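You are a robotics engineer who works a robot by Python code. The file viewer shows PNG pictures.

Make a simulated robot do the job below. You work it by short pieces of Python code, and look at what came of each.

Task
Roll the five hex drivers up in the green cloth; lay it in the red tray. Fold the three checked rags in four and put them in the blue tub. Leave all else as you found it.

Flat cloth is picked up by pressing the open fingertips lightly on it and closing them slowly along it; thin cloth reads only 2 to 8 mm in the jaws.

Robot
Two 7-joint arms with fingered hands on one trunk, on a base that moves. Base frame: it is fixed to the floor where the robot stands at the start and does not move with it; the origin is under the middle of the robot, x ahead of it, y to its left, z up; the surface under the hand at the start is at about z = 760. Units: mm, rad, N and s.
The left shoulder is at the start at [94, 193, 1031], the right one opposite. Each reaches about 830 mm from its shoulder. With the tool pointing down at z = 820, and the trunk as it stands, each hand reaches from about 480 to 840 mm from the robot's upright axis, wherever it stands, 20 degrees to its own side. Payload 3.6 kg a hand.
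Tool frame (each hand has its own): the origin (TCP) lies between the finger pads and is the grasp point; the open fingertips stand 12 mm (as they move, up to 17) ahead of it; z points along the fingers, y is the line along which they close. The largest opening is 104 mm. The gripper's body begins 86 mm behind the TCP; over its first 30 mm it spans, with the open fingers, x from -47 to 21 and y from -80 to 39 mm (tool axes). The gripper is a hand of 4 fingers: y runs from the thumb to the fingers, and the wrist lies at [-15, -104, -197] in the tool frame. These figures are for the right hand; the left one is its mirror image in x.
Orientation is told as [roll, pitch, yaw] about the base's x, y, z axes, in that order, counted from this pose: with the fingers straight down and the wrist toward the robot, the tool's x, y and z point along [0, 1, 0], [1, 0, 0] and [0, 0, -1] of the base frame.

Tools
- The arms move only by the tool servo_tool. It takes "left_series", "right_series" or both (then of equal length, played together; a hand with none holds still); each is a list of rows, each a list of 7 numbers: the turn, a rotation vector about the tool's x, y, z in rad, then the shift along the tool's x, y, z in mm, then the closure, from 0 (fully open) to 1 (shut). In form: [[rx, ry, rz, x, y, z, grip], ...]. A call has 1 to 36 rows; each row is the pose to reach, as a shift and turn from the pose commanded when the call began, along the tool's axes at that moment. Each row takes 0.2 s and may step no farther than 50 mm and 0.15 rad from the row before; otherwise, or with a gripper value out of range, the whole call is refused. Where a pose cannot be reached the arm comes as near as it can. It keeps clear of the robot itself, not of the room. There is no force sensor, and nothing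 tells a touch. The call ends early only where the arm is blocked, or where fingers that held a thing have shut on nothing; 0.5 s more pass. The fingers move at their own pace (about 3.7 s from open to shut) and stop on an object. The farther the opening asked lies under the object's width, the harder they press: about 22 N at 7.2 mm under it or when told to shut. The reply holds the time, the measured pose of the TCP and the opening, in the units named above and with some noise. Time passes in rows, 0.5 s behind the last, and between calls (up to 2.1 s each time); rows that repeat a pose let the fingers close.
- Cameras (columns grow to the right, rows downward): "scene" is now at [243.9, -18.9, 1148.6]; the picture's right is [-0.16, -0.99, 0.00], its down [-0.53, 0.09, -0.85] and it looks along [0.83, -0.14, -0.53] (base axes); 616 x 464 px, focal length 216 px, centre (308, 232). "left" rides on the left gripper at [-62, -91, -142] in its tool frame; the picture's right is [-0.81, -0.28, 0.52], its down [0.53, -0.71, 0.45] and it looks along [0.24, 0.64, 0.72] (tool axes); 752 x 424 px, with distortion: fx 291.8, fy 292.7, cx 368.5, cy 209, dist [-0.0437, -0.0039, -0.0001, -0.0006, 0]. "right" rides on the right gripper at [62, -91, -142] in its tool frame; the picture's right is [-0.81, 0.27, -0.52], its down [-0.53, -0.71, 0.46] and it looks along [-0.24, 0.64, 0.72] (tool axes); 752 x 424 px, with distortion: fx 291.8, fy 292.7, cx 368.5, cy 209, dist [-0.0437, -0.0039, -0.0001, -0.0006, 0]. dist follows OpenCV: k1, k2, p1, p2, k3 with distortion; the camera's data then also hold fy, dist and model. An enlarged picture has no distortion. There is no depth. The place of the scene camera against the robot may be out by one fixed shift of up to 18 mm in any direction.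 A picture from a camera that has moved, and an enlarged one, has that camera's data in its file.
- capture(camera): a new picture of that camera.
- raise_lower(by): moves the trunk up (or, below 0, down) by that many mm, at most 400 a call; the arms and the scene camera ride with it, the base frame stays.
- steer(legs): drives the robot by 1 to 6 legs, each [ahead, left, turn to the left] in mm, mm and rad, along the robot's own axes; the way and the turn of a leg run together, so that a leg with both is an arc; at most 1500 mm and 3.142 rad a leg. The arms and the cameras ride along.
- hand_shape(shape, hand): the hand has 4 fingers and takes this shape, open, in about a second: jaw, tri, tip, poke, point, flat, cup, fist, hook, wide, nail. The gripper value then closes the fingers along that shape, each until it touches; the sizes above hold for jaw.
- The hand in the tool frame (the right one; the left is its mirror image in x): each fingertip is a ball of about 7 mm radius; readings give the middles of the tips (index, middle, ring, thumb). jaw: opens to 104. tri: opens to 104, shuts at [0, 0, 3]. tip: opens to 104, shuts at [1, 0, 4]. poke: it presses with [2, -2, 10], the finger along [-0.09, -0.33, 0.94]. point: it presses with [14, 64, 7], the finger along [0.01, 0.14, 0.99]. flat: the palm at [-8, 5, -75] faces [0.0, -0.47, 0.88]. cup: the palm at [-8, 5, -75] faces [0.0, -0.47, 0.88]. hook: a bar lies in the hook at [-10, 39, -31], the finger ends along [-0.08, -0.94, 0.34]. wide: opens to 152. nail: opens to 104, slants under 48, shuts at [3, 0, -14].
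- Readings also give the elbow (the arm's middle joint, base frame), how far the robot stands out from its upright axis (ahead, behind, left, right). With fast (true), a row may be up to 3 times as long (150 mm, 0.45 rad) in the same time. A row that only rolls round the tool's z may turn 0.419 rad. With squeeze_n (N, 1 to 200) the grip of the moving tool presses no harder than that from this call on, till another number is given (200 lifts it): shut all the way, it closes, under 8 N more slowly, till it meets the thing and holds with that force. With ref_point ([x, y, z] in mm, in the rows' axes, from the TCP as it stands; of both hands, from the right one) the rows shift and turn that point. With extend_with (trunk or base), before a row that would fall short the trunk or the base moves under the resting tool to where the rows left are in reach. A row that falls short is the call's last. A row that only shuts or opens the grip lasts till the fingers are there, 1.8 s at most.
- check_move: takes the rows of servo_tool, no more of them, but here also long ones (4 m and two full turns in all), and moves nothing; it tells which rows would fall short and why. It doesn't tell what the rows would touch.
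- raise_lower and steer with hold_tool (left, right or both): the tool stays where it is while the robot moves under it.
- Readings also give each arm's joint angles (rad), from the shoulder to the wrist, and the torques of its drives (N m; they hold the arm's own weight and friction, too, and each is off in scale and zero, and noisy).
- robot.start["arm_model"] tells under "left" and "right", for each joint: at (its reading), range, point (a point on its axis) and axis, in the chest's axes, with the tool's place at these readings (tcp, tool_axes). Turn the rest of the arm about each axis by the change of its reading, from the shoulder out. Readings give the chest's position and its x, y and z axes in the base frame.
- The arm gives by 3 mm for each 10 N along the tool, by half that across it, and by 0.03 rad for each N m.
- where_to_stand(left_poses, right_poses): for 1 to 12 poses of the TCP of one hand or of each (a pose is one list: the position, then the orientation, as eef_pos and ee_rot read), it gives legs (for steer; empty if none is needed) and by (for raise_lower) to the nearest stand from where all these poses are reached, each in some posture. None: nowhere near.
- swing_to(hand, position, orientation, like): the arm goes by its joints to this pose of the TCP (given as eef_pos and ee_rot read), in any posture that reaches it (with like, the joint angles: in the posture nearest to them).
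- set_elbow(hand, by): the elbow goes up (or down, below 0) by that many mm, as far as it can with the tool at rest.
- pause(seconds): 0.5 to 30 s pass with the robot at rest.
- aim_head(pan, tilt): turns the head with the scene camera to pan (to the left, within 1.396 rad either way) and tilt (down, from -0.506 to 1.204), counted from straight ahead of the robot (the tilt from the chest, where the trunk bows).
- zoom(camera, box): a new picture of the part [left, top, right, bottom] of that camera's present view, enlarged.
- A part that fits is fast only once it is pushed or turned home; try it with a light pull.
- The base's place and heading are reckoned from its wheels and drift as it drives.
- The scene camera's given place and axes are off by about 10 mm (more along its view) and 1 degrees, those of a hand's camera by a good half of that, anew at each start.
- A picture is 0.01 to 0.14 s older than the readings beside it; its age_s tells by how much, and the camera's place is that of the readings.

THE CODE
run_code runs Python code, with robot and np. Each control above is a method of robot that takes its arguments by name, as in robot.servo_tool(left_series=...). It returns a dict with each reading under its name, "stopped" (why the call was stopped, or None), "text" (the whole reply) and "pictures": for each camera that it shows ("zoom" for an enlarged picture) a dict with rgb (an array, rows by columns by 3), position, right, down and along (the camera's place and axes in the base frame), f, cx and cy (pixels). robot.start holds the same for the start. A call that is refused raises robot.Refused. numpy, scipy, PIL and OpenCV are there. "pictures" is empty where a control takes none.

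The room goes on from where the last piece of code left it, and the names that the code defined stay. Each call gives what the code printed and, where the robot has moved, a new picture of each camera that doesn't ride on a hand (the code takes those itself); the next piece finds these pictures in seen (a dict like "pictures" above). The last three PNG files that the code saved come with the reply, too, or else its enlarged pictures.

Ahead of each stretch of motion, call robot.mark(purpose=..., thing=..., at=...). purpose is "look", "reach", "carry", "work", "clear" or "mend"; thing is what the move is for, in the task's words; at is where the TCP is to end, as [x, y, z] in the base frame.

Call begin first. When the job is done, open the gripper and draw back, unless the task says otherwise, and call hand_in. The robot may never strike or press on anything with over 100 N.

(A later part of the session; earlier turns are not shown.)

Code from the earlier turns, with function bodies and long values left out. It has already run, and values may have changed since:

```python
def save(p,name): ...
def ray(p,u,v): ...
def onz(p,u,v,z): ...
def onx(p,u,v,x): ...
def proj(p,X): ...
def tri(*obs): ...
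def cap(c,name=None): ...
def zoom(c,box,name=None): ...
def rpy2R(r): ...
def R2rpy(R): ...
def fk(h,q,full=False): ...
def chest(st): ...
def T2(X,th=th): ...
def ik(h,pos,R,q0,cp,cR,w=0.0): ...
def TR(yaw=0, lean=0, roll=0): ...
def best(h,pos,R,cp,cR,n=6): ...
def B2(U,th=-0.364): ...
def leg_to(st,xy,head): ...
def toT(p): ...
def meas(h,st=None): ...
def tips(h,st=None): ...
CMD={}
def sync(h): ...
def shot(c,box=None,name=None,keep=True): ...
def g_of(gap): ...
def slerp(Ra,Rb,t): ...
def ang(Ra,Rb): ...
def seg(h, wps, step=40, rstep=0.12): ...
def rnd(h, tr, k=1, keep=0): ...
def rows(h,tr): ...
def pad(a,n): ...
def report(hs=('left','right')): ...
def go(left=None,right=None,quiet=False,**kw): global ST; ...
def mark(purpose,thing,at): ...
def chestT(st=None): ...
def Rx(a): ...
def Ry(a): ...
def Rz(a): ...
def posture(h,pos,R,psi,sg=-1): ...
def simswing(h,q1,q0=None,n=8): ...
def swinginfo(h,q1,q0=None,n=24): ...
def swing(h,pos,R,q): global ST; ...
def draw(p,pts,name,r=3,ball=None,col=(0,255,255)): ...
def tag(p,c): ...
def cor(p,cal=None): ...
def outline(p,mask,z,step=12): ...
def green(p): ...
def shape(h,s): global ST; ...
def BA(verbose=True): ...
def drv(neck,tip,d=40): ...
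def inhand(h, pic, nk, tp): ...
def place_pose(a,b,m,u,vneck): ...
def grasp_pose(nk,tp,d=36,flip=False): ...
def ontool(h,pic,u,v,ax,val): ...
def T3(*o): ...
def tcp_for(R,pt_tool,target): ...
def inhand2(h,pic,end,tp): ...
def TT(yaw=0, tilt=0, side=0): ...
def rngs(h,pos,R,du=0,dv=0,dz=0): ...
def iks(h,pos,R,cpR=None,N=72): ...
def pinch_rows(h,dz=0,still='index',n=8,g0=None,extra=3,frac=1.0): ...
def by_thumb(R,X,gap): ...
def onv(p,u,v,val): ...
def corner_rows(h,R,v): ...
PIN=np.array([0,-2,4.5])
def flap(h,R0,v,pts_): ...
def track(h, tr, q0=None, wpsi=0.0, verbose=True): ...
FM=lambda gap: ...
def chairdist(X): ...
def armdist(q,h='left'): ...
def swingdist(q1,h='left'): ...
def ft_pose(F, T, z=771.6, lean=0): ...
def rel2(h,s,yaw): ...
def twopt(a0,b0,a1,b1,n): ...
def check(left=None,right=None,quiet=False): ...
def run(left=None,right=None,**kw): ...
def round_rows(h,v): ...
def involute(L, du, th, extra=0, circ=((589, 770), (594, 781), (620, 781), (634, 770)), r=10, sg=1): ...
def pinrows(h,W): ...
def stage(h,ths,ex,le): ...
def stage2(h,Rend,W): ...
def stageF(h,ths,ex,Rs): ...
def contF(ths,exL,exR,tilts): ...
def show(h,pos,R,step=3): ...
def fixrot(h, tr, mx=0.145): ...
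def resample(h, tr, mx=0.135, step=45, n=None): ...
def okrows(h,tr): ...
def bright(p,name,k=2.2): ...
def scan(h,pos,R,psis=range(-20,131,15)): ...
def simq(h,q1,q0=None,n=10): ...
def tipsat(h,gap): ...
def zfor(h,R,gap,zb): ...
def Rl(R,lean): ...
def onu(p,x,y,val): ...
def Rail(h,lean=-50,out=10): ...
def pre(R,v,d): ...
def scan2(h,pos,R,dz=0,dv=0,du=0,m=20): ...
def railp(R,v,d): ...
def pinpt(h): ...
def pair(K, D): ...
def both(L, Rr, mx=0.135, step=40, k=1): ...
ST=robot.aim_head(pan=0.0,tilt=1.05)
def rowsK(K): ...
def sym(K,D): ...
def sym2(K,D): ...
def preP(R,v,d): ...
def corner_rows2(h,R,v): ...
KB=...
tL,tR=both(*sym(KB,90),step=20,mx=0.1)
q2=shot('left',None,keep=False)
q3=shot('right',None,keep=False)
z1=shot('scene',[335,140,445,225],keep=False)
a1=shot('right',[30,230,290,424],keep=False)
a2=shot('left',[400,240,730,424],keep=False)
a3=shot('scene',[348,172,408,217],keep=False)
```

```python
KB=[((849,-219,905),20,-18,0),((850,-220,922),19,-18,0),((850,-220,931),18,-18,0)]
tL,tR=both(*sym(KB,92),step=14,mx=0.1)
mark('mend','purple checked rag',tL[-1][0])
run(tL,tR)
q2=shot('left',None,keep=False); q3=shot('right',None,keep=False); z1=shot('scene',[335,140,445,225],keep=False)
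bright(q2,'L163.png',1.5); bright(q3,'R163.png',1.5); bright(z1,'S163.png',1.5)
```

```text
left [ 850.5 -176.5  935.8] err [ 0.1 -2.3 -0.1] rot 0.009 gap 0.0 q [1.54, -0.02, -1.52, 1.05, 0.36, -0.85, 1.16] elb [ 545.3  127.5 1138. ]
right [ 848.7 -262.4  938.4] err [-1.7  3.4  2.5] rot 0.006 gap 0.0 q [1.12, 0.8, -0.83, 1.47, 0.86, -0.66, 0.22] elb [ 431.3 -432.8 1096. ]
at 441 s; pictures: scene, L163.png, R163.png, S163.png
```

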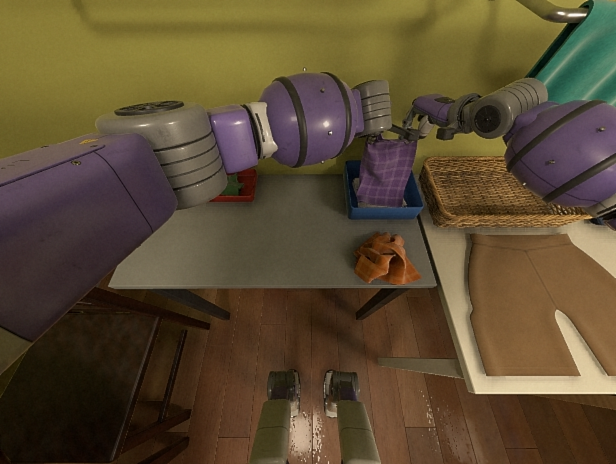

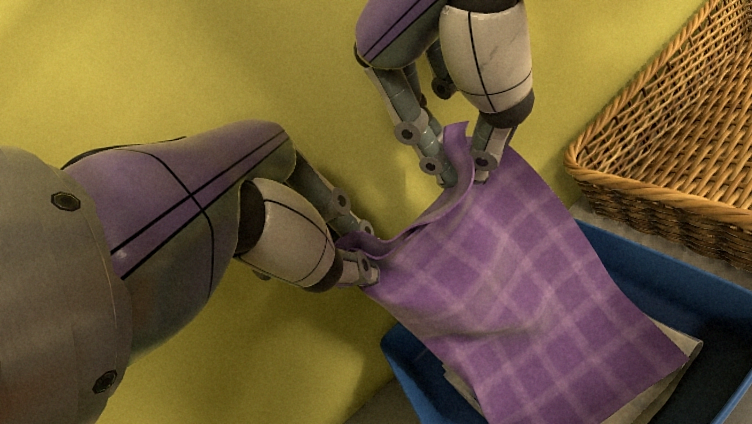

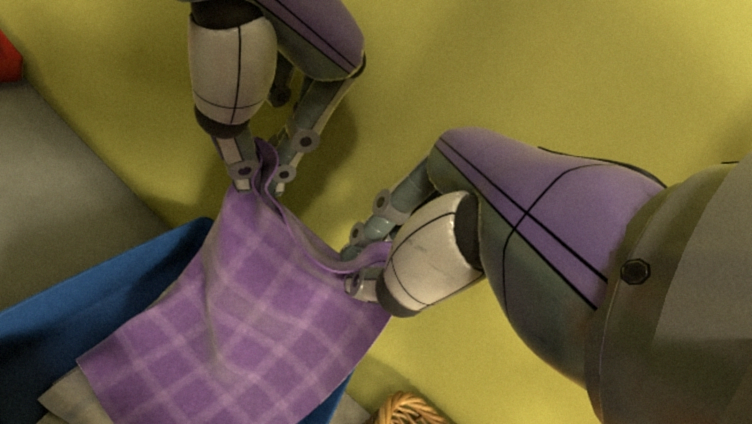

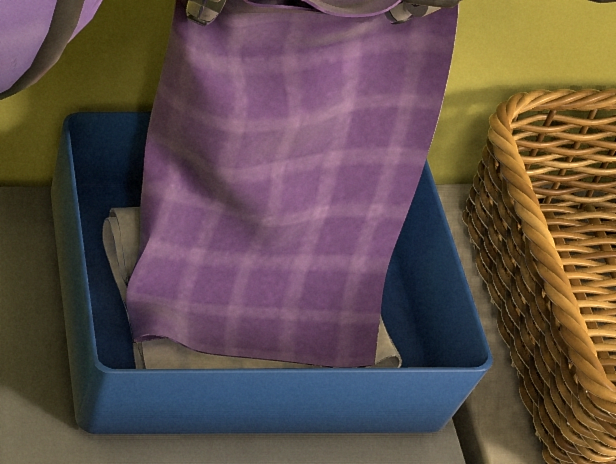

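```python
print('BL',T3((q3,77,359),(z1,134,342)),'BR',T3((q2,688,358),(z1,372,366)))
KC=[((850,-220,908),0,19,-18,0),((845,-220,882),0,20,-17,0),((830,-220,857),1,20,-14,0),((810,-221,833),2,21,-11,0),((793,-221,814),3,22,-8,0),((784,-221,803),3,22,-6,0)]
tL,tR=both(*sym2(KC,92),step=18,mx=0.1)
mark('work','purple checked rag',tL[-1][0])
run(tL,tR)
q2=shot('left',[230,60,630,424],keep=False); q3=shot('right',[90,30,490,424],keep=False); bright(q2,'L164.png',1.7); bright(q3,'R164.png',1.7)
```

```text
BL (array([ 766.1, -162.8,  771.7]), [1.6, 1.6]) BR (array([ 744.8, -289.3,  776.7]), [0.3, 0.3])
left [ 787.7 -178.4  809.2] err [-0.  -2.7  1.5] rot 0.009 gap 0.0 q [1.39, -0.08, -1.6, 0.89, 0.51, -0.7, 0.99] elb [ 522.   110.1 1093. ]
right [ 782.3 -263.4  811.3] err [-0.7  3.   3.6] rot 0.006 gap 0.0 q [0.98, 0.78, -0.93, 1.41, 0.82, -0.64, 0.23] elb [ 409.5 -426.1 1067. ]
at 444 s; pictures: scene, L164.png, R164.png
```

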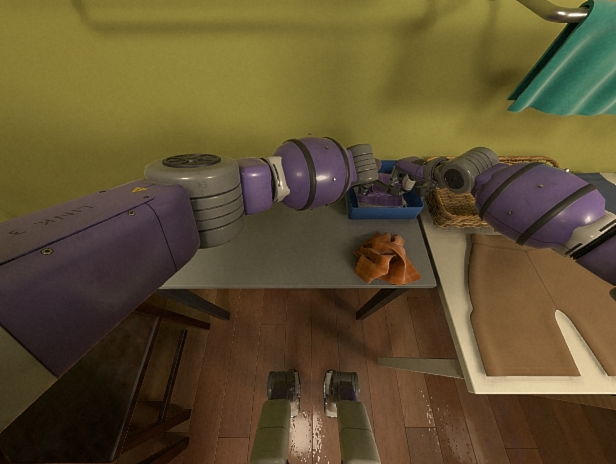

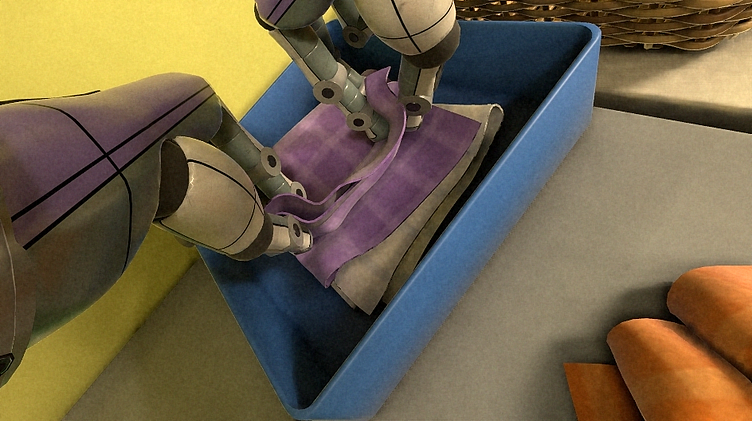

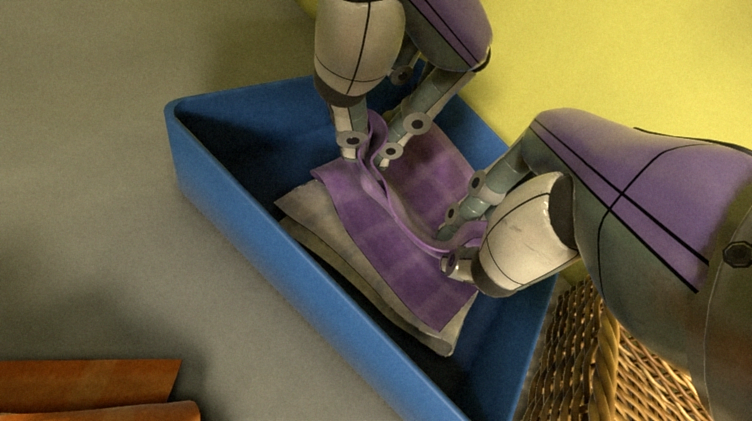

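```python
tL,tR=both(*sym2([((778,-222,799),5,22,-14,0)],92),step=18,mx=0.1,k=0)
tL+=[(tL[-1][0],tL[-1][1],g_of(10)),(tL[-1][0],tL[-1][1],g_of(18))]; tR+=[(tR[-1][0],tR[-1][1],g_of(10)),(tR[-1][0],tR[-1][1],g_of(18))]
mark('clear','purple checked rag',tL[-1][0])
run(tL,tR); print(ST['left_fingertips'],ST['right_fingertips'])
q2=shot('left',[230,60,630,424],keep=False); q3=shot('right',[90,30,490,424],keep=False); bright(q2,'L165.png',1.7); bright(q3,'R165.png',1.7)
```

```text
left [ 783.8 -175.8  804.1] err [1.1 0.8 0.2] rot 0.003 gap 17.4 q [1.34, 0.0, -1.63, 1.01, 0.22, -0.65, 1.19] elb [ 515.3  133.2 1078. ]
right [ 774.1 -267.9  806.8] err [-0.7 -0.3  2.9] rot 0.003 gap 20.0 q [0.82, 0.8, -0.83, 1.49, 0.61, -0.5, 0.38] elb [ 379.1 -433.4 1052.1]
[[-9.0, 14.9, 3.8], [9.2, 15.5, 4.0], [24.7, -7.2, -54.0], [0.1, -17.0, 3.2]] [[9.0, 16.3, 3.2], [-7.9, 16.9, 2.8], [-25.3, -7.5, -56.2], [-0.1, -17.1, 2.3]]
at 445 s; pictures: scene, L165.png, R165.png
```

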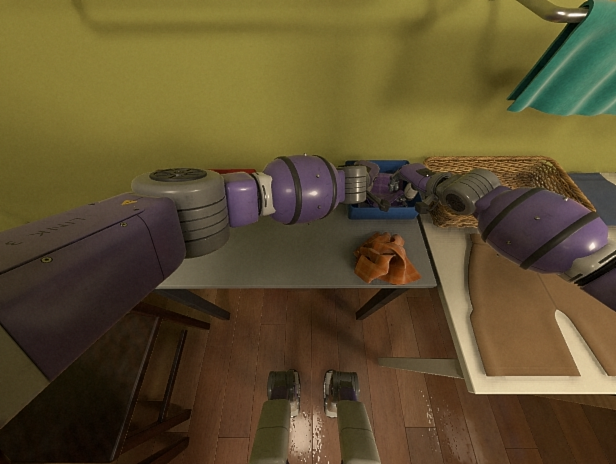

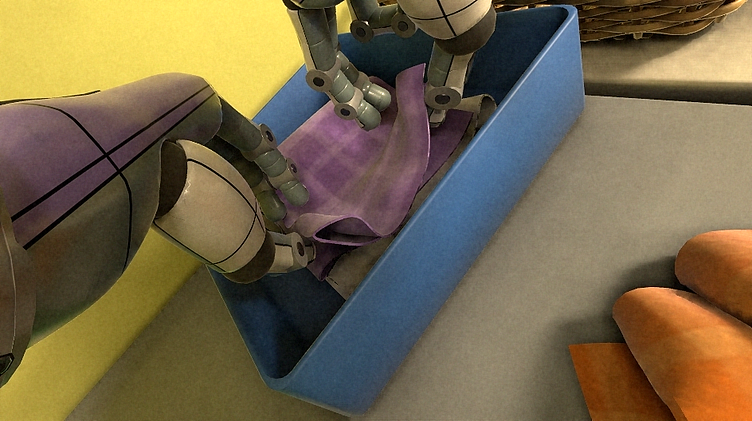

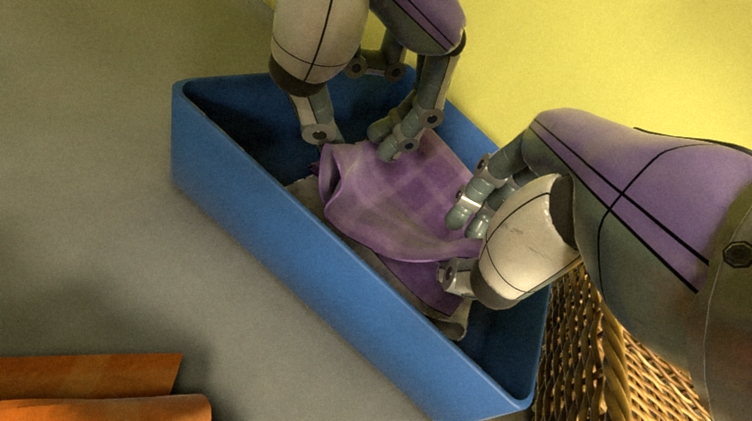

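```python
pl,Rl0=CMD['left']; pr,Rr0=CMD['right']
KL=[(pl+[-5,3,9],Rl0,19),(pl+[-9,7,24],Rl0,20),(pl+[-18,20,50],TR(-28,-14),22),(pl+[-48,55,85],TR(-31,-13),25),(pl+[-90,100,105],TR(-36,-11),28),(pl+[-125,135,110],TR(-40,-10),30)]
KR=[(pr+[-7,-3,8],Rr0,19),(pr+[-12,-6,22],Rr0,20),(pr+[-20,-10,48],TR(20,-13),22),(pr+[-45,-25,80],TR(25,-11),25),(pr+[-80,-45,98],TR(30,-9),28),(pr+[-110,-60,102],TR(35,-7),30)]
tL=fixrot('left',seg('left',[k+(1,) for k in KL])); tR=fixrot('right',seg('right',[k+(1,) for k in KR]))
mark('clear','purple checked rag',tL[-1][0])
run(tL,tR)
q2=shot('left',None,keep=False); q3=shot('right',None,keep=False); bright(q2,'L166.png',1.5); bright(q3,'R166.png',1.5); z1=shot('scene',[335,150,435,225],keep=False); bright(z1,'S166.png',1.5)
```

```text
left [658.8 -41.4 914.2] err [1.  0.2 0.3] rot 0.004 gap 30.0 q [1.51, 0.68, -1.66, 2.05, 0.44, -0.87, 1.02] elb [ 494.2  334.9 1143. ]
right [ 664.2 -327.7  908.3] err [-0.6 -0.1  2.4] rot 0.003 gap 30.7 q [0.88, 1.35, -0.92, 1.89, 1.4, -0.52, -0.19] elb [ 315.8 -522.8 1181. ]
at 448 s; pictures: scene, L166.png, R166.png, S166.png
```

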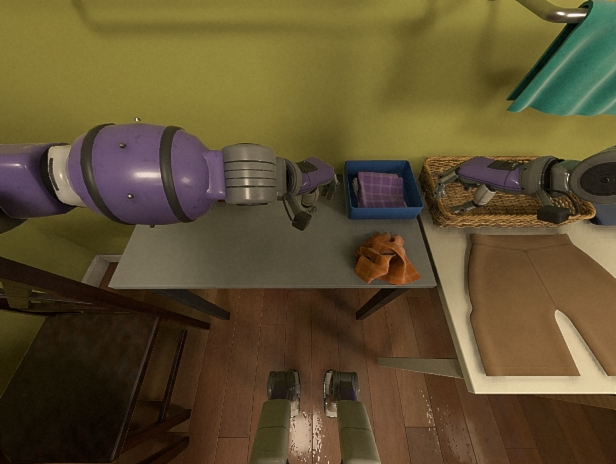

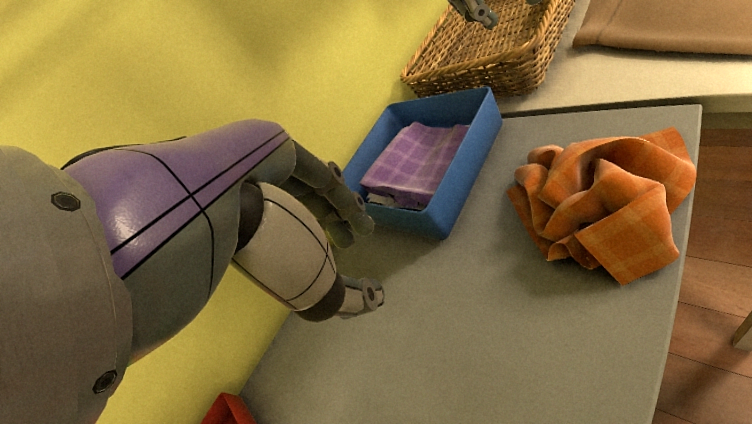

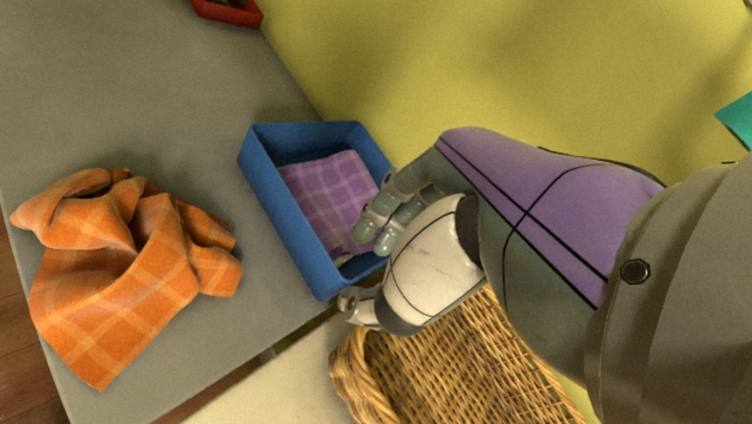

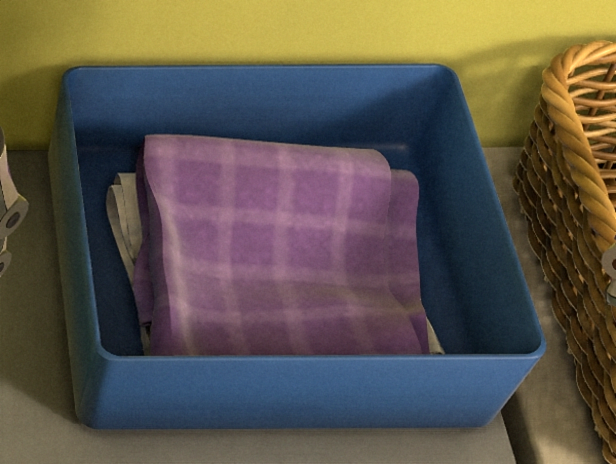

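```python
a1=shot('right',[230,110,420,310],keep=False); a2=shot('left',[330,80,520,250],keep=False)
bright(a1,'R167.png',1.6); bright(a2,'L167.png',1.6)
```

```text
at 448 s; pictures: R167.png, L167.png
```

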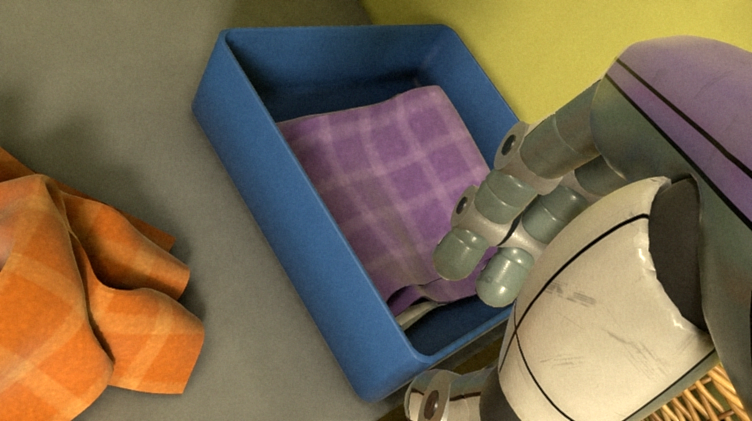

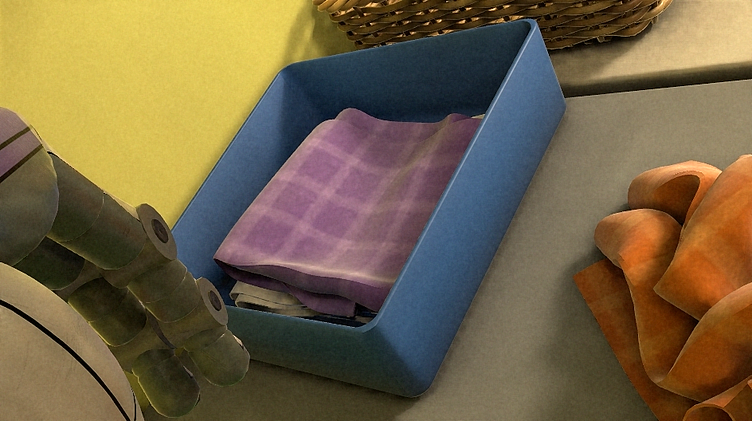

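```python
oR=shot('right',[0,150,300,410],keep=False); oL=shot('left',[480,115,720,295],keep=False); oS=shot('scene',[345,225,430,290],keep=False)
bright(oR,'R168.png',1.5); bright(oL,'L168.png',1.5); bright(oS,'S168.png',1.8)
```

```text
at 448 s; pictures: R168.png, L168.png, S168.png
```

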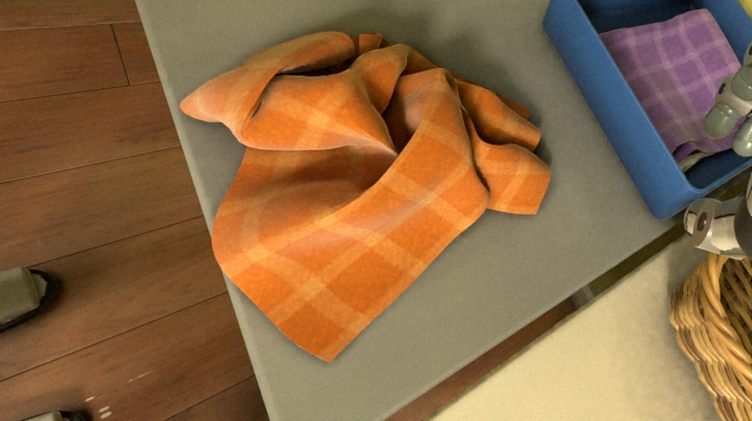

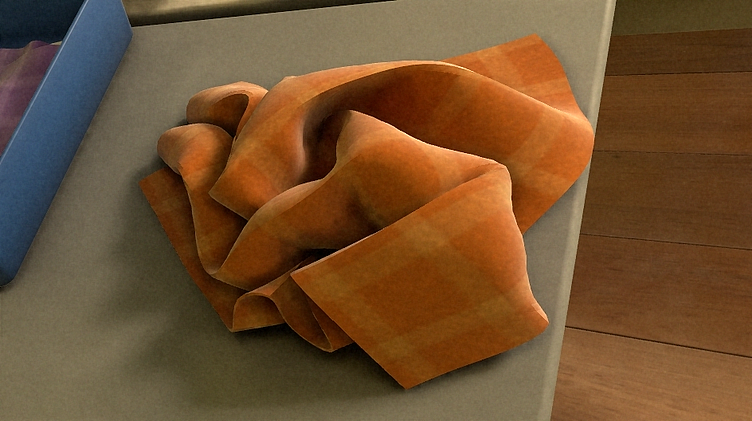

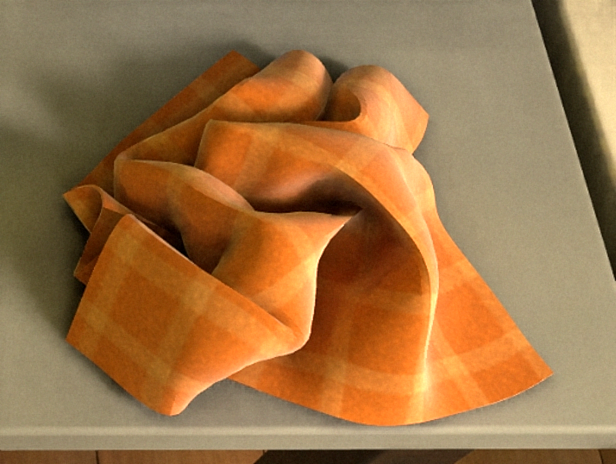

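```python
b1=shot('left',[535,195,695,295],keep=False); b2=shot('scene',[350,244,394,288],keep=False); b3=shot('right',[0,155,150,255],keep=False)
bright(b1,'L169.png',1.7); bright(b2,'S169.png',1.9); bright(b3,'R169.png',1.5)
print('C1',T3((oS,553,374),(oR,331,362)),T3((oS,553,374),(oL,536,33)))
print('A (flap top)',T3((oS,125,213),(oL,292,272)),'B (flap low)',T3((oS,67,340),(oL,406,388)),'D',T3((oS,170,415),(oL,548,323)),'E',T3((oS,305,340),(oL,505,168)))
print('C3',T3((oS,236,49),(oL,138,182)),'F',T3((oS,63,195),(oL,232,331)),'C4',T3((oS,428,117),(oR,537,213)))
```

```text
C1 (array([ 537.4, -302.8,  760.9]), [0.9, 0.9]) (array([ 536.6, -302.6,  762.8]), [0.6, 0.6])
A (flap top) (array([ 581.8, -148.8,  799.9]), [0.7, 0.7]) B (flap low) (array([ 548.4, -132. ,  761.3]), [0.3, 0.3]) D (array([ 519.1, -163.6,  768.4]), [0.3, 0.3]) E (array([ 535.9, -203.7,  797.7]), [0.2, 0.2])
C3 (array([ 670.4, -211.3,  759.5]), [0.2, 0.2]) F (array([ 602.2, -134.4,  769. ]), [0.4, 0.4]) C4 (array([ 640.1, -280.5,  761. ]), [0.9, 0.9])
at 448 s; pictures: L169.png, S169.png, R169.png
```

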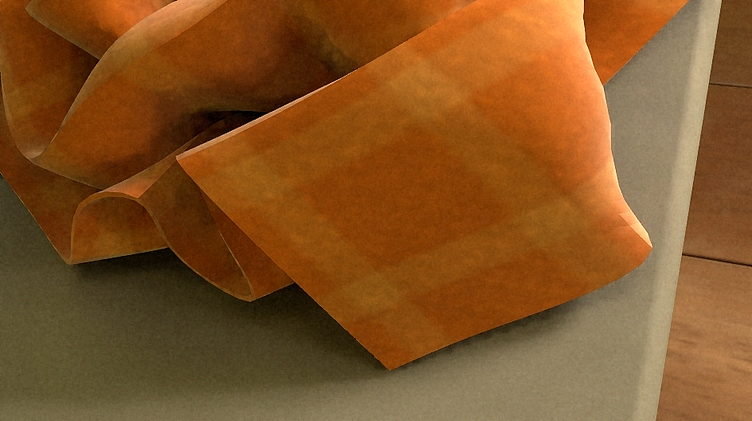

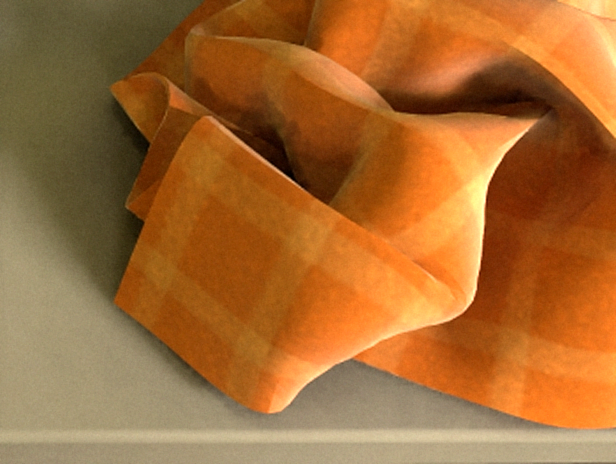

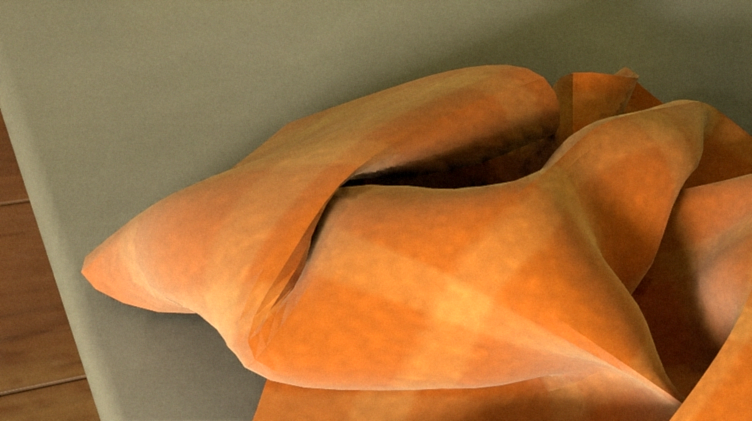

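```python
report()
ps=shot('scene',None,'s0.png') if False else robot.capture(camera='scene')['pictures']['scene']
from PIL import Image
Image.fromarray(ps['rgb']).resize((1232,928),Image.LANCZOS).save('s0.png')
pz=shot('scene',[335,215,440,300],'s1.png')
```

```text
left [658.8 -41.4 914.2] err [1.  0.2 0.3] rot 0.004 gap 30.0 q [1.51, 0.68, -1.66, 2.05, 0.44, -0.87, 1.02] elb [ 494.2  334.9 1143. ]
right [ 664.2 -327.7  908.3] err [-0.6 -0.1  2.4] rot 0.003 gap 30.7 q [0.88, 1.35, -0.92, 1.89, 1.4, -0.52, -0.19] elb [ 315.8 -522.8 1181. ]
at 448 s; pictures: s0.png, s1.png
```

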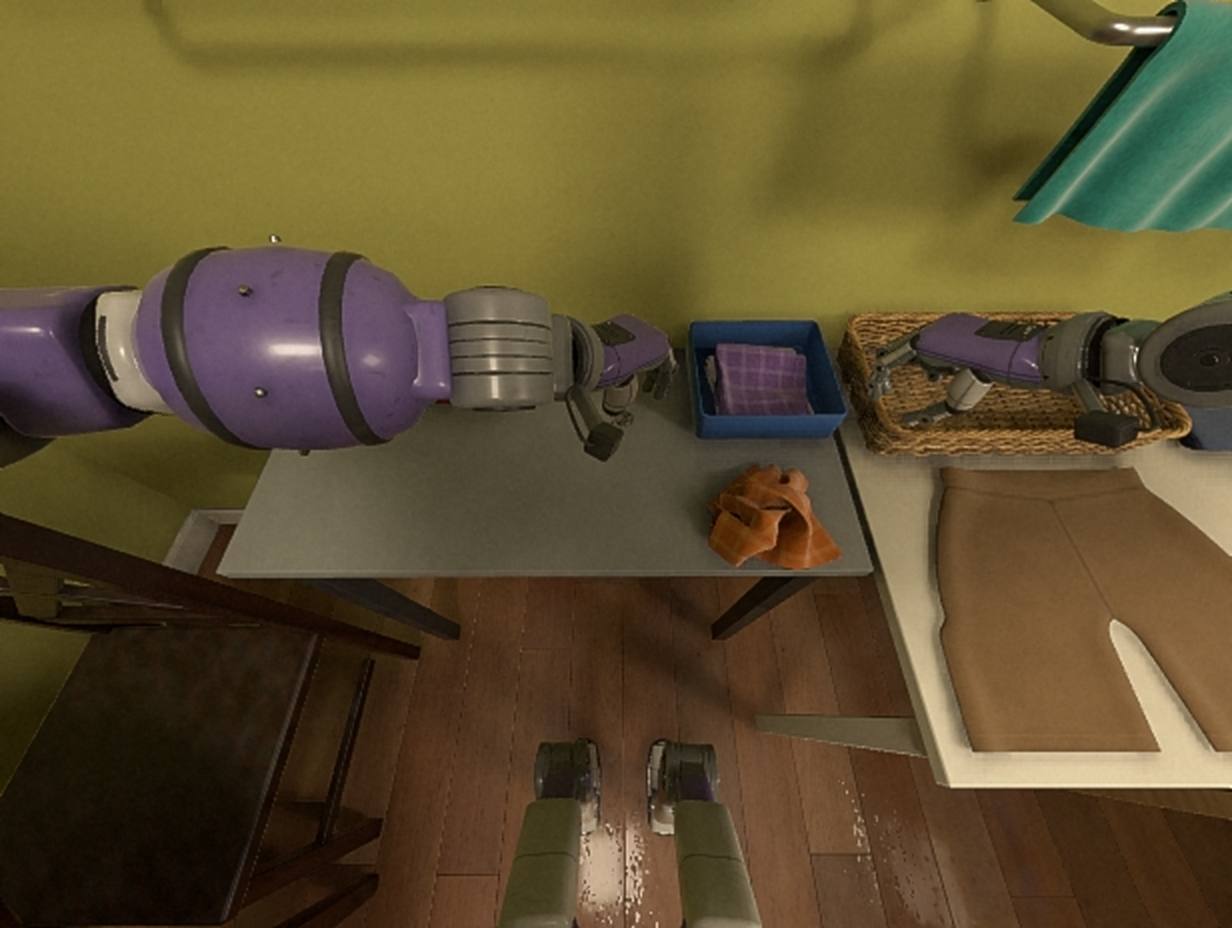

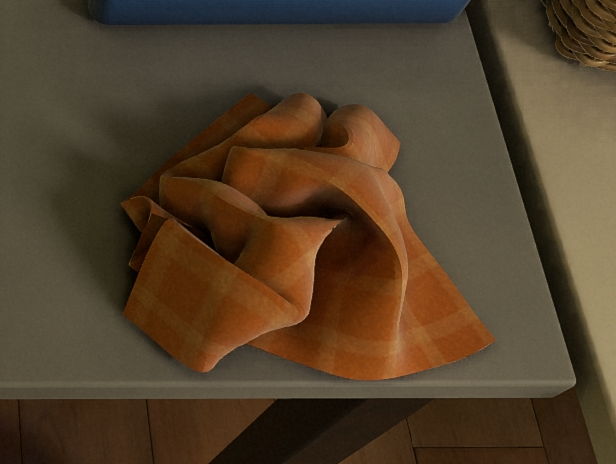

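```python
pl=shot('left',None,'l0.png'); pr=shot('right',None,'r0.png')
pz=shot('scene',[348,226,428,290]); bright(pz,'s1.png',1.5)
print(PIN)
```

```text
[ 0.  -2.   4.5]
at 448 s; pictures: l0.png, r0.png, s1.png
```

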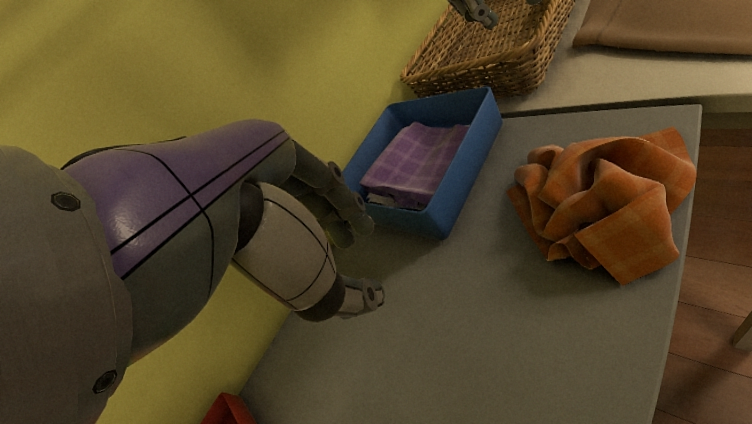

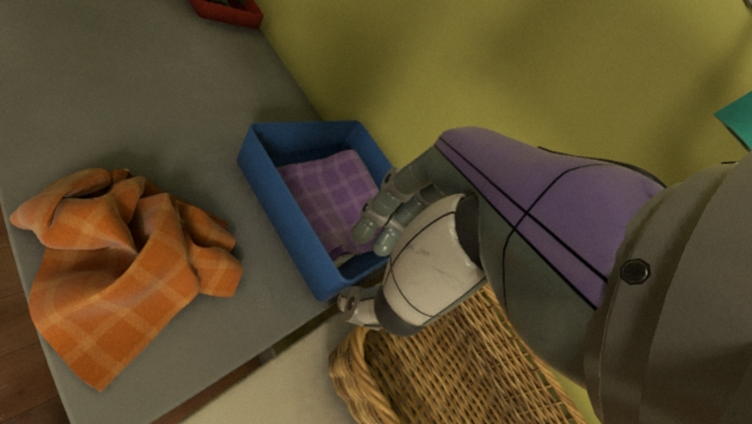

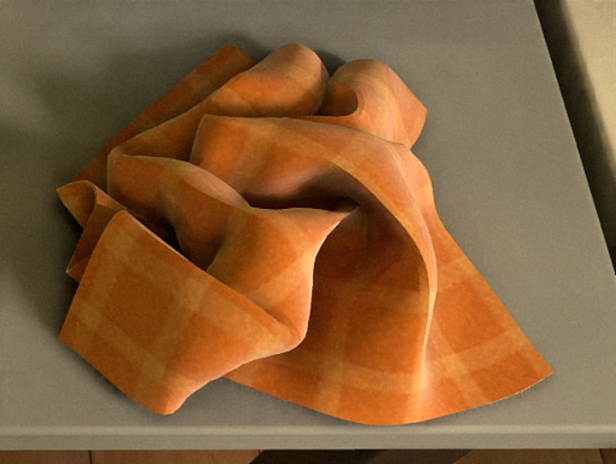

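```python
zl=shot('left',[495,110,715,300]); bright(zl,'l1.png',1.8)
zr=shot('right',[0,150,260,400]); bright(zr,'r1.png',1.5)
```

```text
at 448 s; pictures: l1.png, r1.png
```

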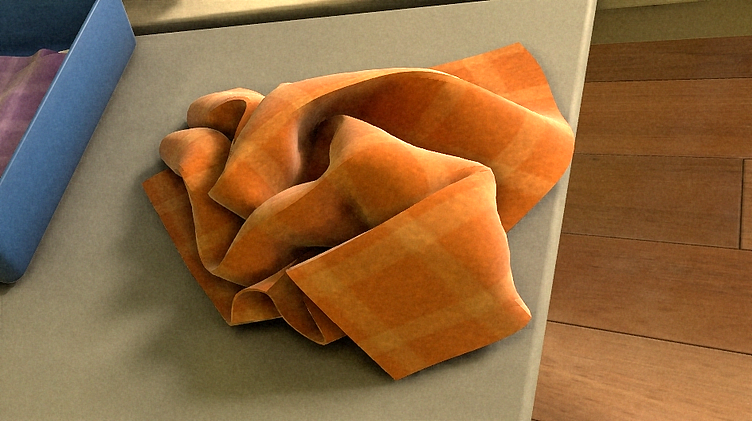

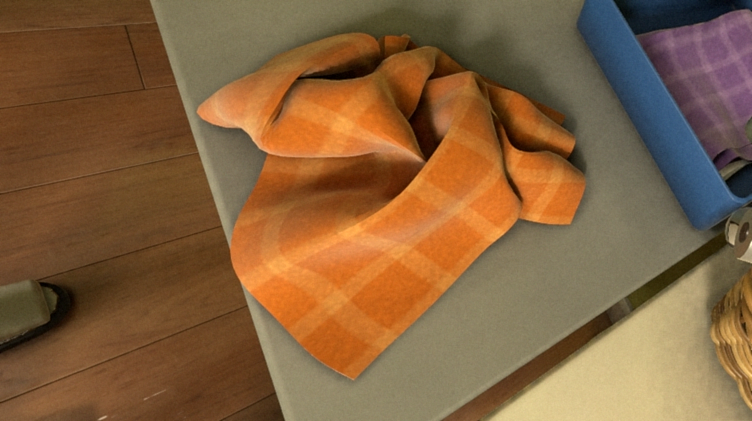

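```python
np.set_printoptions(precision=1,suppress=True)
print('B',T3((zl,396,379),(pz,58,336)))
print('A',T3((zl,287,269),(pz,122,209)))
print('D',T3((zl,529,320),(pz,168,414),(zr,197,111)))
print('C1',T3((zl,522,43),(pz,554,371),(zr,354,380)))
print('hem under',onz(cor(zl),507,232,762),onz(cor(zr),267,155,762),onz(cor(pz),226,377,762))
print('right hem',onz(cor(zr),519,220,762),onz(cor(pz),440,222,762))
print('edge',onz(cor(zl),590,50,760.4),onz(cor(zl),535,400,760.4),onz(cor(zr),160,30,760.4),onz(cor(zr),280,400,760.4))
ps=shot('scene',None,keep=False)
for z in (740,760,780):
    print(z,'2nd table',onz(cor(ps),472.5,391,z),onz(cor(ps),421,218,z),onz(cor(zr),505,410,z),onz(cor(zr),720,250,z))
print(ST['left_fingertips'],ST['right_fingertips'])
```

```text
B (array([ 548.2, -130.9,  764.1]), [0.3, 0.3])
A (array([ 582.9, -150.6,  796.8]), [0.4, 0.4])
D (array([ 519.4, -163.5,  768.5]), [0.8, 1.2, 0.6])
C1 (array([ 536.9, -302.7,  762.4]), [0.7, 0.2, 0.9])
hem under [ 528.9 -202.2  762. ] [ 534.8 -189.   762. ] [ 534.1 -188.3  762. ]
right hem [ 616.5 -265.9  762. ] [ 593.  -275.5  762. ]
edge [ 516.5 -298.3  760.4] [ 514.9 -137.7  760.4] [ 515.4 -108.9  760.4] [ 517.9 -295.5  760.4]
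740 2nd table [ 300.7 -358.2  740. ] [ 730.5 -358.5  740. ] [ 581.3 -349.   740. ] [ 734.7 -344.1  740. ]
760 2nd table [ 303.  -346.1  760. ] [ 717.4 -346.4  760. ] [ 579.1 -348.3  760. ] [ 722.1 -343.7  760. ]
780 2nd table [ 305.3 -333.9  780. ] [ 704.2 -334.2  780. ] [ 576.8 -347.5  780. ] [ 709.5 -343.2  780. ]
[[-8.8, 21.2, 4.3], [8.4, 21.5, 4.1], [24.7, -7.2, -54.0], [1.1, -22.4, 2.8]] [[9.2, 21.3, 4.2], [-8.1, 21.7, 4.2], [-25.3, -7.5, -56.2], [-1.0, -21.6, 3.3]]
at 448 s; pictures: none, as the robot has not moved
```

```python
def by_fing(R,X,gap): return tcp_for(R,(0,gap/2+6.5,4.2),X)
RL0=TR(-35,-35); RR0=TR(8,-28)
FL=np.array([561.,-144.5,768]); FR=np.array([558.5,-273,768])
gl,gr=80,66
hl=by_fing(RL0,FL+[0,0,42],gl); hr=by_fing(RR0,FR+[0,0,30],gr)
print(hl,hr)
KL=[((560,-90,870),TR(-37,-25),60),(hl+[0,3,22],RL0,gl),(hl,RL0,gl)]
KR=[((560,-295,870),TR(17,-21),54),(hr+[0,0,25],RR0,gr),(hr,RR0,gr)]
L,Rr=both(rowsK(KL),rowsK(KR),mx=0.12,step=40,k=1)
print(len(L),check(L,Rr))
np.set_printoptions(precision=2,suppress=True)
ol=track('left',L); orr=track('right',Rr)
for h,tr,g in (('left',L,gl),('right',Rr,gr)):
    for p,R,gg in tr: print(h,(p+tipsat(h,104*(1-gg))@R.T).round().tolist())
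# later poses
for h,q,K in (('left',ol[-1][1],[(by_fing(TR(-20,-35),(521,-10,768),70),TR(-20,-35),70),(by_thumb(TR(-25,-53),(503,-10,720),56),TR(-25,-53),56)]),('right',orr[-1][1],[(by_fing(TR(10,-35),(521,-180,768),66),TR(10,-35),66),(by_thumb(TR(20,-53),(503,-185,720),56),TR(20,-53),56)])):
    track(h,rowsK(K),q0=q)
```

```text
[ 527.8 -121.3  786.8] [ 522.  -278.1  783.2]
7 True
82 [1.4, 0.67, -1.66, 2.12, 0.22, -0.92, 1.14] step 0.22 [ 482.  333. 1119.]
78 [1.3, 0.66, -1.67, 2.17, 0.0, -0.98, 1.24] step 0.22 [ 469.  329. 1093.]
74 [1.21, 0.63, -1.72, 2.19, -0.22, -1.03, 1.33] step 0.22 [ 456.  322. 1071.]
66 [1.06, 0.6, -1.7, 2.16, -0.42, -1.04, 1.36] step 0.21 [ 431.  314. 1040.]
58 [0.92, 0.56, -1.69, 2.09, -0.64, -1.01, 1.43] step 0.21 [ 404.  304. 1014.]
54 [0.86, 0.52, -1.74, 1.96, -0.85, -1.01, 1.57] step 0.21 [392. 291. 999.]
50 [0.8, 0.47, -1.74, 1.84, -0.97, -0.98, 1.66] step 0.13 [378. 278. 986.]
102 [0.7, 1.43, -0.89, 2.02, 0.99, -0.34, 0.25] step 0.44 [ 296. -530. 1194.]
102 [0.04, 1.4, -0.32, 2.14, 0.45, -0.33, 0.72] step 0.66 [ 263. -529. 1181.]
94 [-0.3, 1.19, -0.01, 2.22, 0.24, -0.38, 0.75] step 0.34 [ 208. -513. 1138.]
86 [-0.4, 0.96, 0.04, 2.25, 0.09, -0.38, 0.71] step 0.23 [ 156. -480. 1099.]
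78 [-0.44, 0.75, 0.04, 2.23, 0.01, -0.33, 0.61] step 0.22 [ 115. -436. 1066.]
70 [-0.45, 0.54, 0.04, 2.15, -0.04, -0.22, 0.49] step 0.2 [  86. -386. 1041.]
66 [-0.43, 0.43, 0.03, 2.04, 0.05, -0.12, 0.31] step 0.18 [  79. -356. 1026.]
left [[647.0, -78.0, 905.0], [658.0, -64.0, 905.0], [613.0, -39.0, 893.0]]
left [[624.0, -92.0, 896.0], [635.0, -79.0, 896.0], [585.0, -50.0, 879.0]]
left [[602.0, -107.0, 888.0], [613.0, -93.0, 888.0], [557.0, -61.0, 863.0]]
left [[584.0, -120.0, 876.0], [594.0, -106.0, 876.0], [534.0, -72.0, 844.0]]
left [[571.0, -133.0, 858.0], [581.0, -119.0, 859.0], [517.0, -83.0, 818.0]]
left [[562.0, -144.0, 837.0], [572.0, -129.0, 838.0], [505.0, -92.0, 788.0]]
left [[556.0, -152.0, 810.0], [566.0, -137.0, 811.0], [498.0, -100.0, 757.0]]
right [[655.0, -299.0, 897.0], [664.0, -314.0, 897.0], [616.0, -331.0, 889.0]]
right [[632.0, -290.0, 890.0], [639.0, -306.0, 890.0], [586.0, -322.0, 877.0]]
right [[609.0, -283.0, 883.0], [615.0, -299.0, 883.0], [556.0, -312.0, 864.0]]
right [[589.0, -276.0, 871.0], [594.0, -293.0, 871.0], [530.0, -303.0, 847.0]]
right [[575.0, -271.0, 852.0], [578.0, -288.0, 853.0], [511.0, -294.0, 823.0]]
right [[564.0, -267.0, 828.0], [567.0, -284.0, 829.0], [496.0, -287.0, 794.0]]
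right [[558.0, -264.0, 798.0], [560.0, -282.0, 799.0], [488.0, -283.0, 762.0]]
42 [0.61, 0.67, -1.75, 1.84, -1.22, -1.2, 1.92] step 0.26 [318. 334. 995.]
58 [0.67, 0.55, -1.83, 1.52, -1.56, -1.29, 2.25] step 0.34 [337. 301. 981.]
26 [-0.45, 0.14, -0.08, 1.88, -0.17, 0.18, 0.21] step 0.3 [  55. -266. 1011.]
50 [-0.25, 0.25, -0.14, 1.55, -0.15, 0.67, 0.24] step 0.49 [ 108. -297.  982.]
at 448 s; pictures: scene
```

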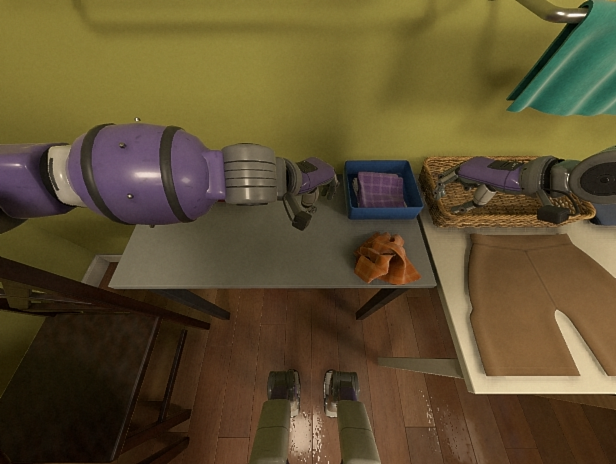

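```python
np.set_printoptions(precision=1,suppress=True)
mark('reach','near corners of the orange checked rag',hl)
go(L,Rr)
print(tips('left'),tips('right'))
pl=shot('left',None,keep=False); bright(pl,'l0.png',1.6)
pr=shot('right',None,keep=False); bright(pr,'r0.png',1.4)
pz=shot('scene',[330,215,450,310],keep=False); bright(pz,'s1.png',1.5)
```

```text
left [ 529.1 -121.1  786.3] err [ 1.2  0.2 -0.5] rot 0.003 gap 79.5 q [0.78, 0.47, -1.72, 1.83, -0.98, -0.96, 1.66] elb [374.7 277.6 984. ]
right [ 521.7 -277.9  785.6] err [-0.3  0.3  2.4] rot 0.006 gap 62.5 q [-0.35, 0.86, -0.32, 2.05, -1.18, -0.46, 1.82] elb [ 140.7 -453.6 1070. ]
[[ 557.2 -152.3  809.6]
 [ 567.1 -138.2  809.6]
 [ 512.9  -79.7  826.4]
 [ 499.6 -100.9  757. ]] [[ 557.4 -263.3  800.4]
 [ 559.7 -281.2  801.2]
 [ 492.2 -307.4  831.6]
 [ 488.1 -283.4  765. ]]
at 450 s; pictures: scene, l0.png, r0.png, s1.png
```

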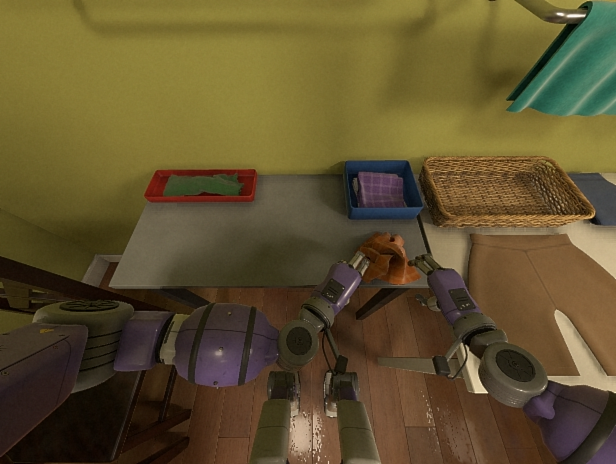

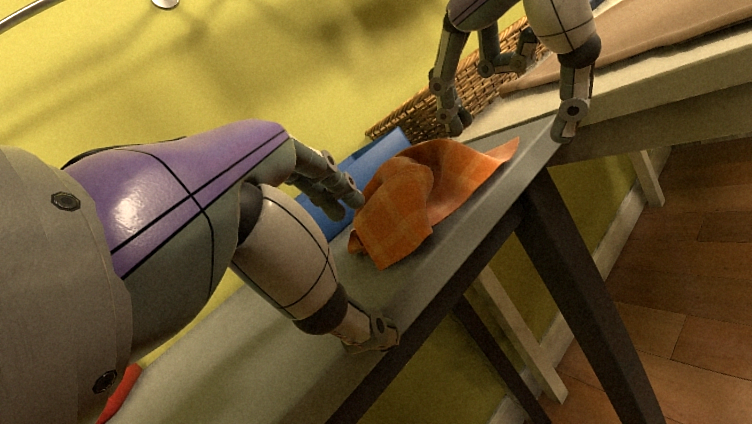

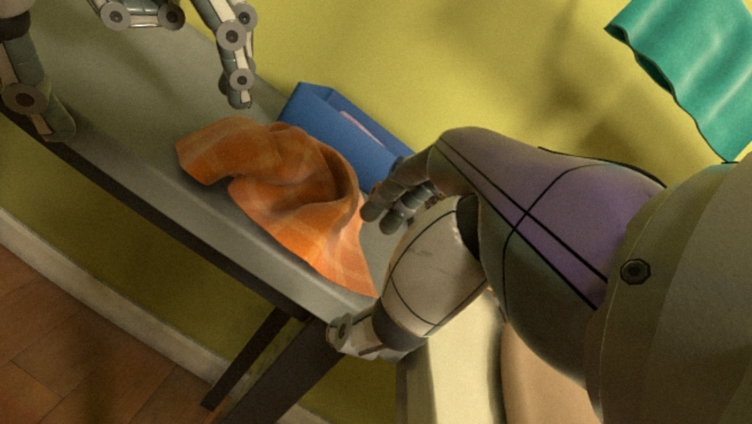

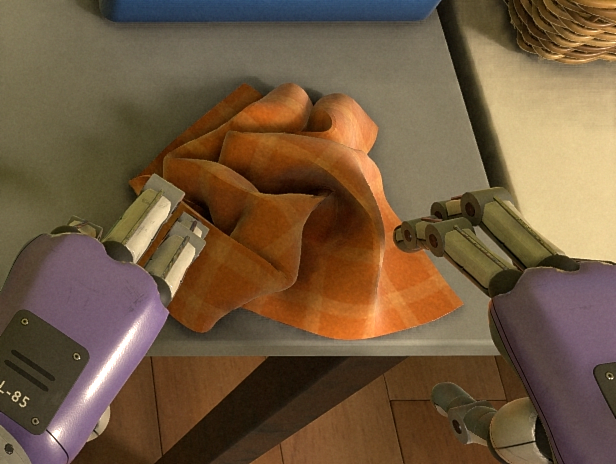

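```python
CMD['right']=(CMD['right'][0]+[-0.4,0.1,2.4],CMD['right'][1]); CMD['left']=(CMD['left'][0]+[1.1,0.2,-0.2],CMD['left'][1])
tl=tips('left')[:2].mean(0); tr_=tips('right')[:2].mean(0)
offL=CMD['left'][0]-tl; offR=CMD['right'][0]-tr_
print(offL,offR)
L=seg('left',[(offL+[561,-144.5,790],None,None,1),(offL+[559,-143,778],None,None,1),(offL+[556.5,-140.5,770.5],None,None,1),(offL+[555.5,-139.5,766.9],None,None,1)])
Rr=seg('right',[(offR+[558.5,-273,786],None,None,1),(offR+[558.5,-273,776],None,None,1),(offR+[558.5,-273,770.5],None,None,1),(offR+[558.5,-273,766.9],None,None,1)])
mark('reach','near corners of the orange checked rag',L[-1][0])
go(L,Rr)
print(tips('left'),tips('right'))
pl=shot('left',[280,110,600,380],keep=False); bright(pl,'l0.png',1.6)
pr=shot('right',[100,60,460,340],keep=False); bright(pr,'r0.png',1.4)
pz=shot('scene',[330,215,450,310],keep=False); bright(pz,'s1.png',1.5)
```

```text
[-33.2  24.2 -23. ] [-36.9  -5.8 -15.2]
left [ 521.9 -114.9  744.2] err [-0.4  0.4  0.3] rot 0.002 gap 79.9 q [0.74, 0.44, -1.74, 1.68, -1.1, -0.93, 1.81] elb [364.9 269.6 976. ]
right [ 521.9 -279.   752.9] err [ 0.3 -0.2  1.2] rot 0.006 gap 63.3 q [-0.31, 0.76, -0.32, 1.92, -1.36, -0.38, 1.95] elb [ 136.  -432.9 1048. ]
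[[ 550.  -146.1  767.5]
 [ 559.9 -132.1  767.5]
 [ 505.9  -73.5  784.2]
 [ 490.9  -93.5  714. ]] [[ 557.6 -264.3  767.6]
 [ 559.9 -282.3  768.5]
 [ 492.5 -308.5  798.9]
 [ 488.3 -284.6  732.3]]
at 451 s; pictures: scene, l0.png, r0.png, s1.png
```

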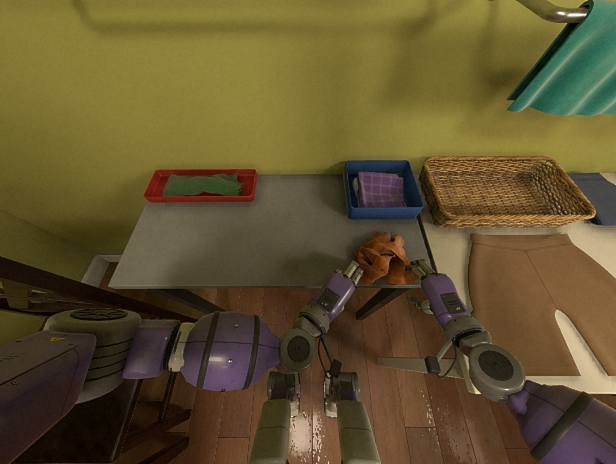

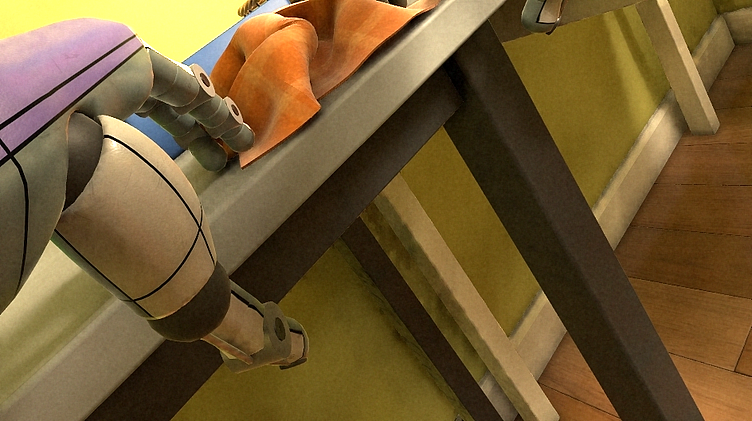

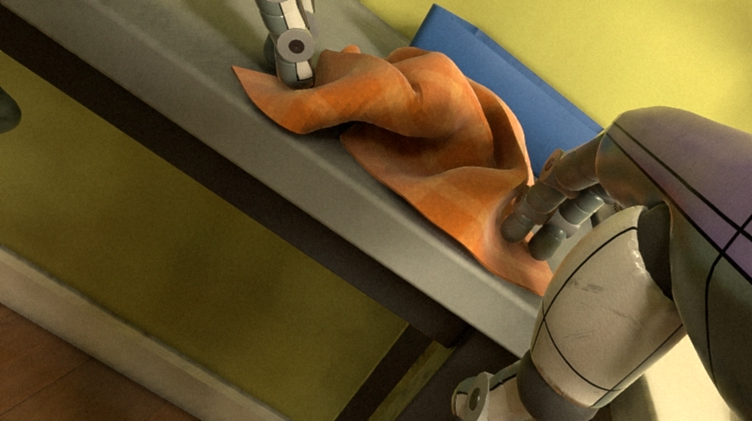

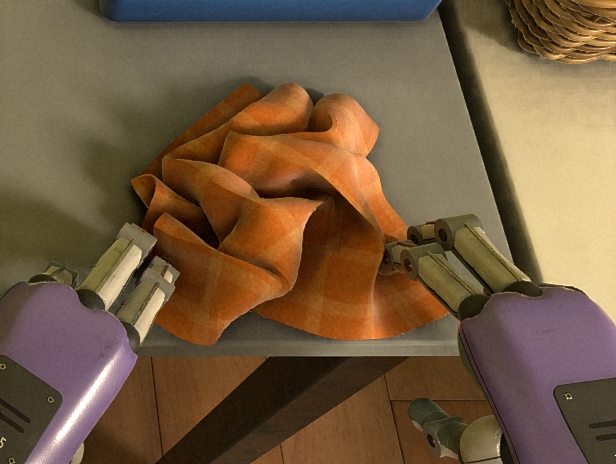

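```python
print('B',T3((pl,242,167),(pr,232,66)))
print('D',T3((pl,321,110),(pr,301,134),(pz,213,345)))
print('idx L',T3((pl,241,140),(pr,297,78)))
z1=shot('left',[340,145,440,235],keep=False); bright(z1,'l0.png',1.8)
z2=shot('right',[200,60,300,140],keep=False); bright(z2,'r0.png',1.6)
```

```text
B (array([ 536. , -133.4,  760.9]), [0.2, 0.2])
D (array([ 517.3, -172.9,  761.1]), [0.6, 3.9, 3.6])
idx L (array([ 555.2, -147.6,  766.3]), [0.4, 0.4])
at 451 s; pictures: l0.png, r0.png
```

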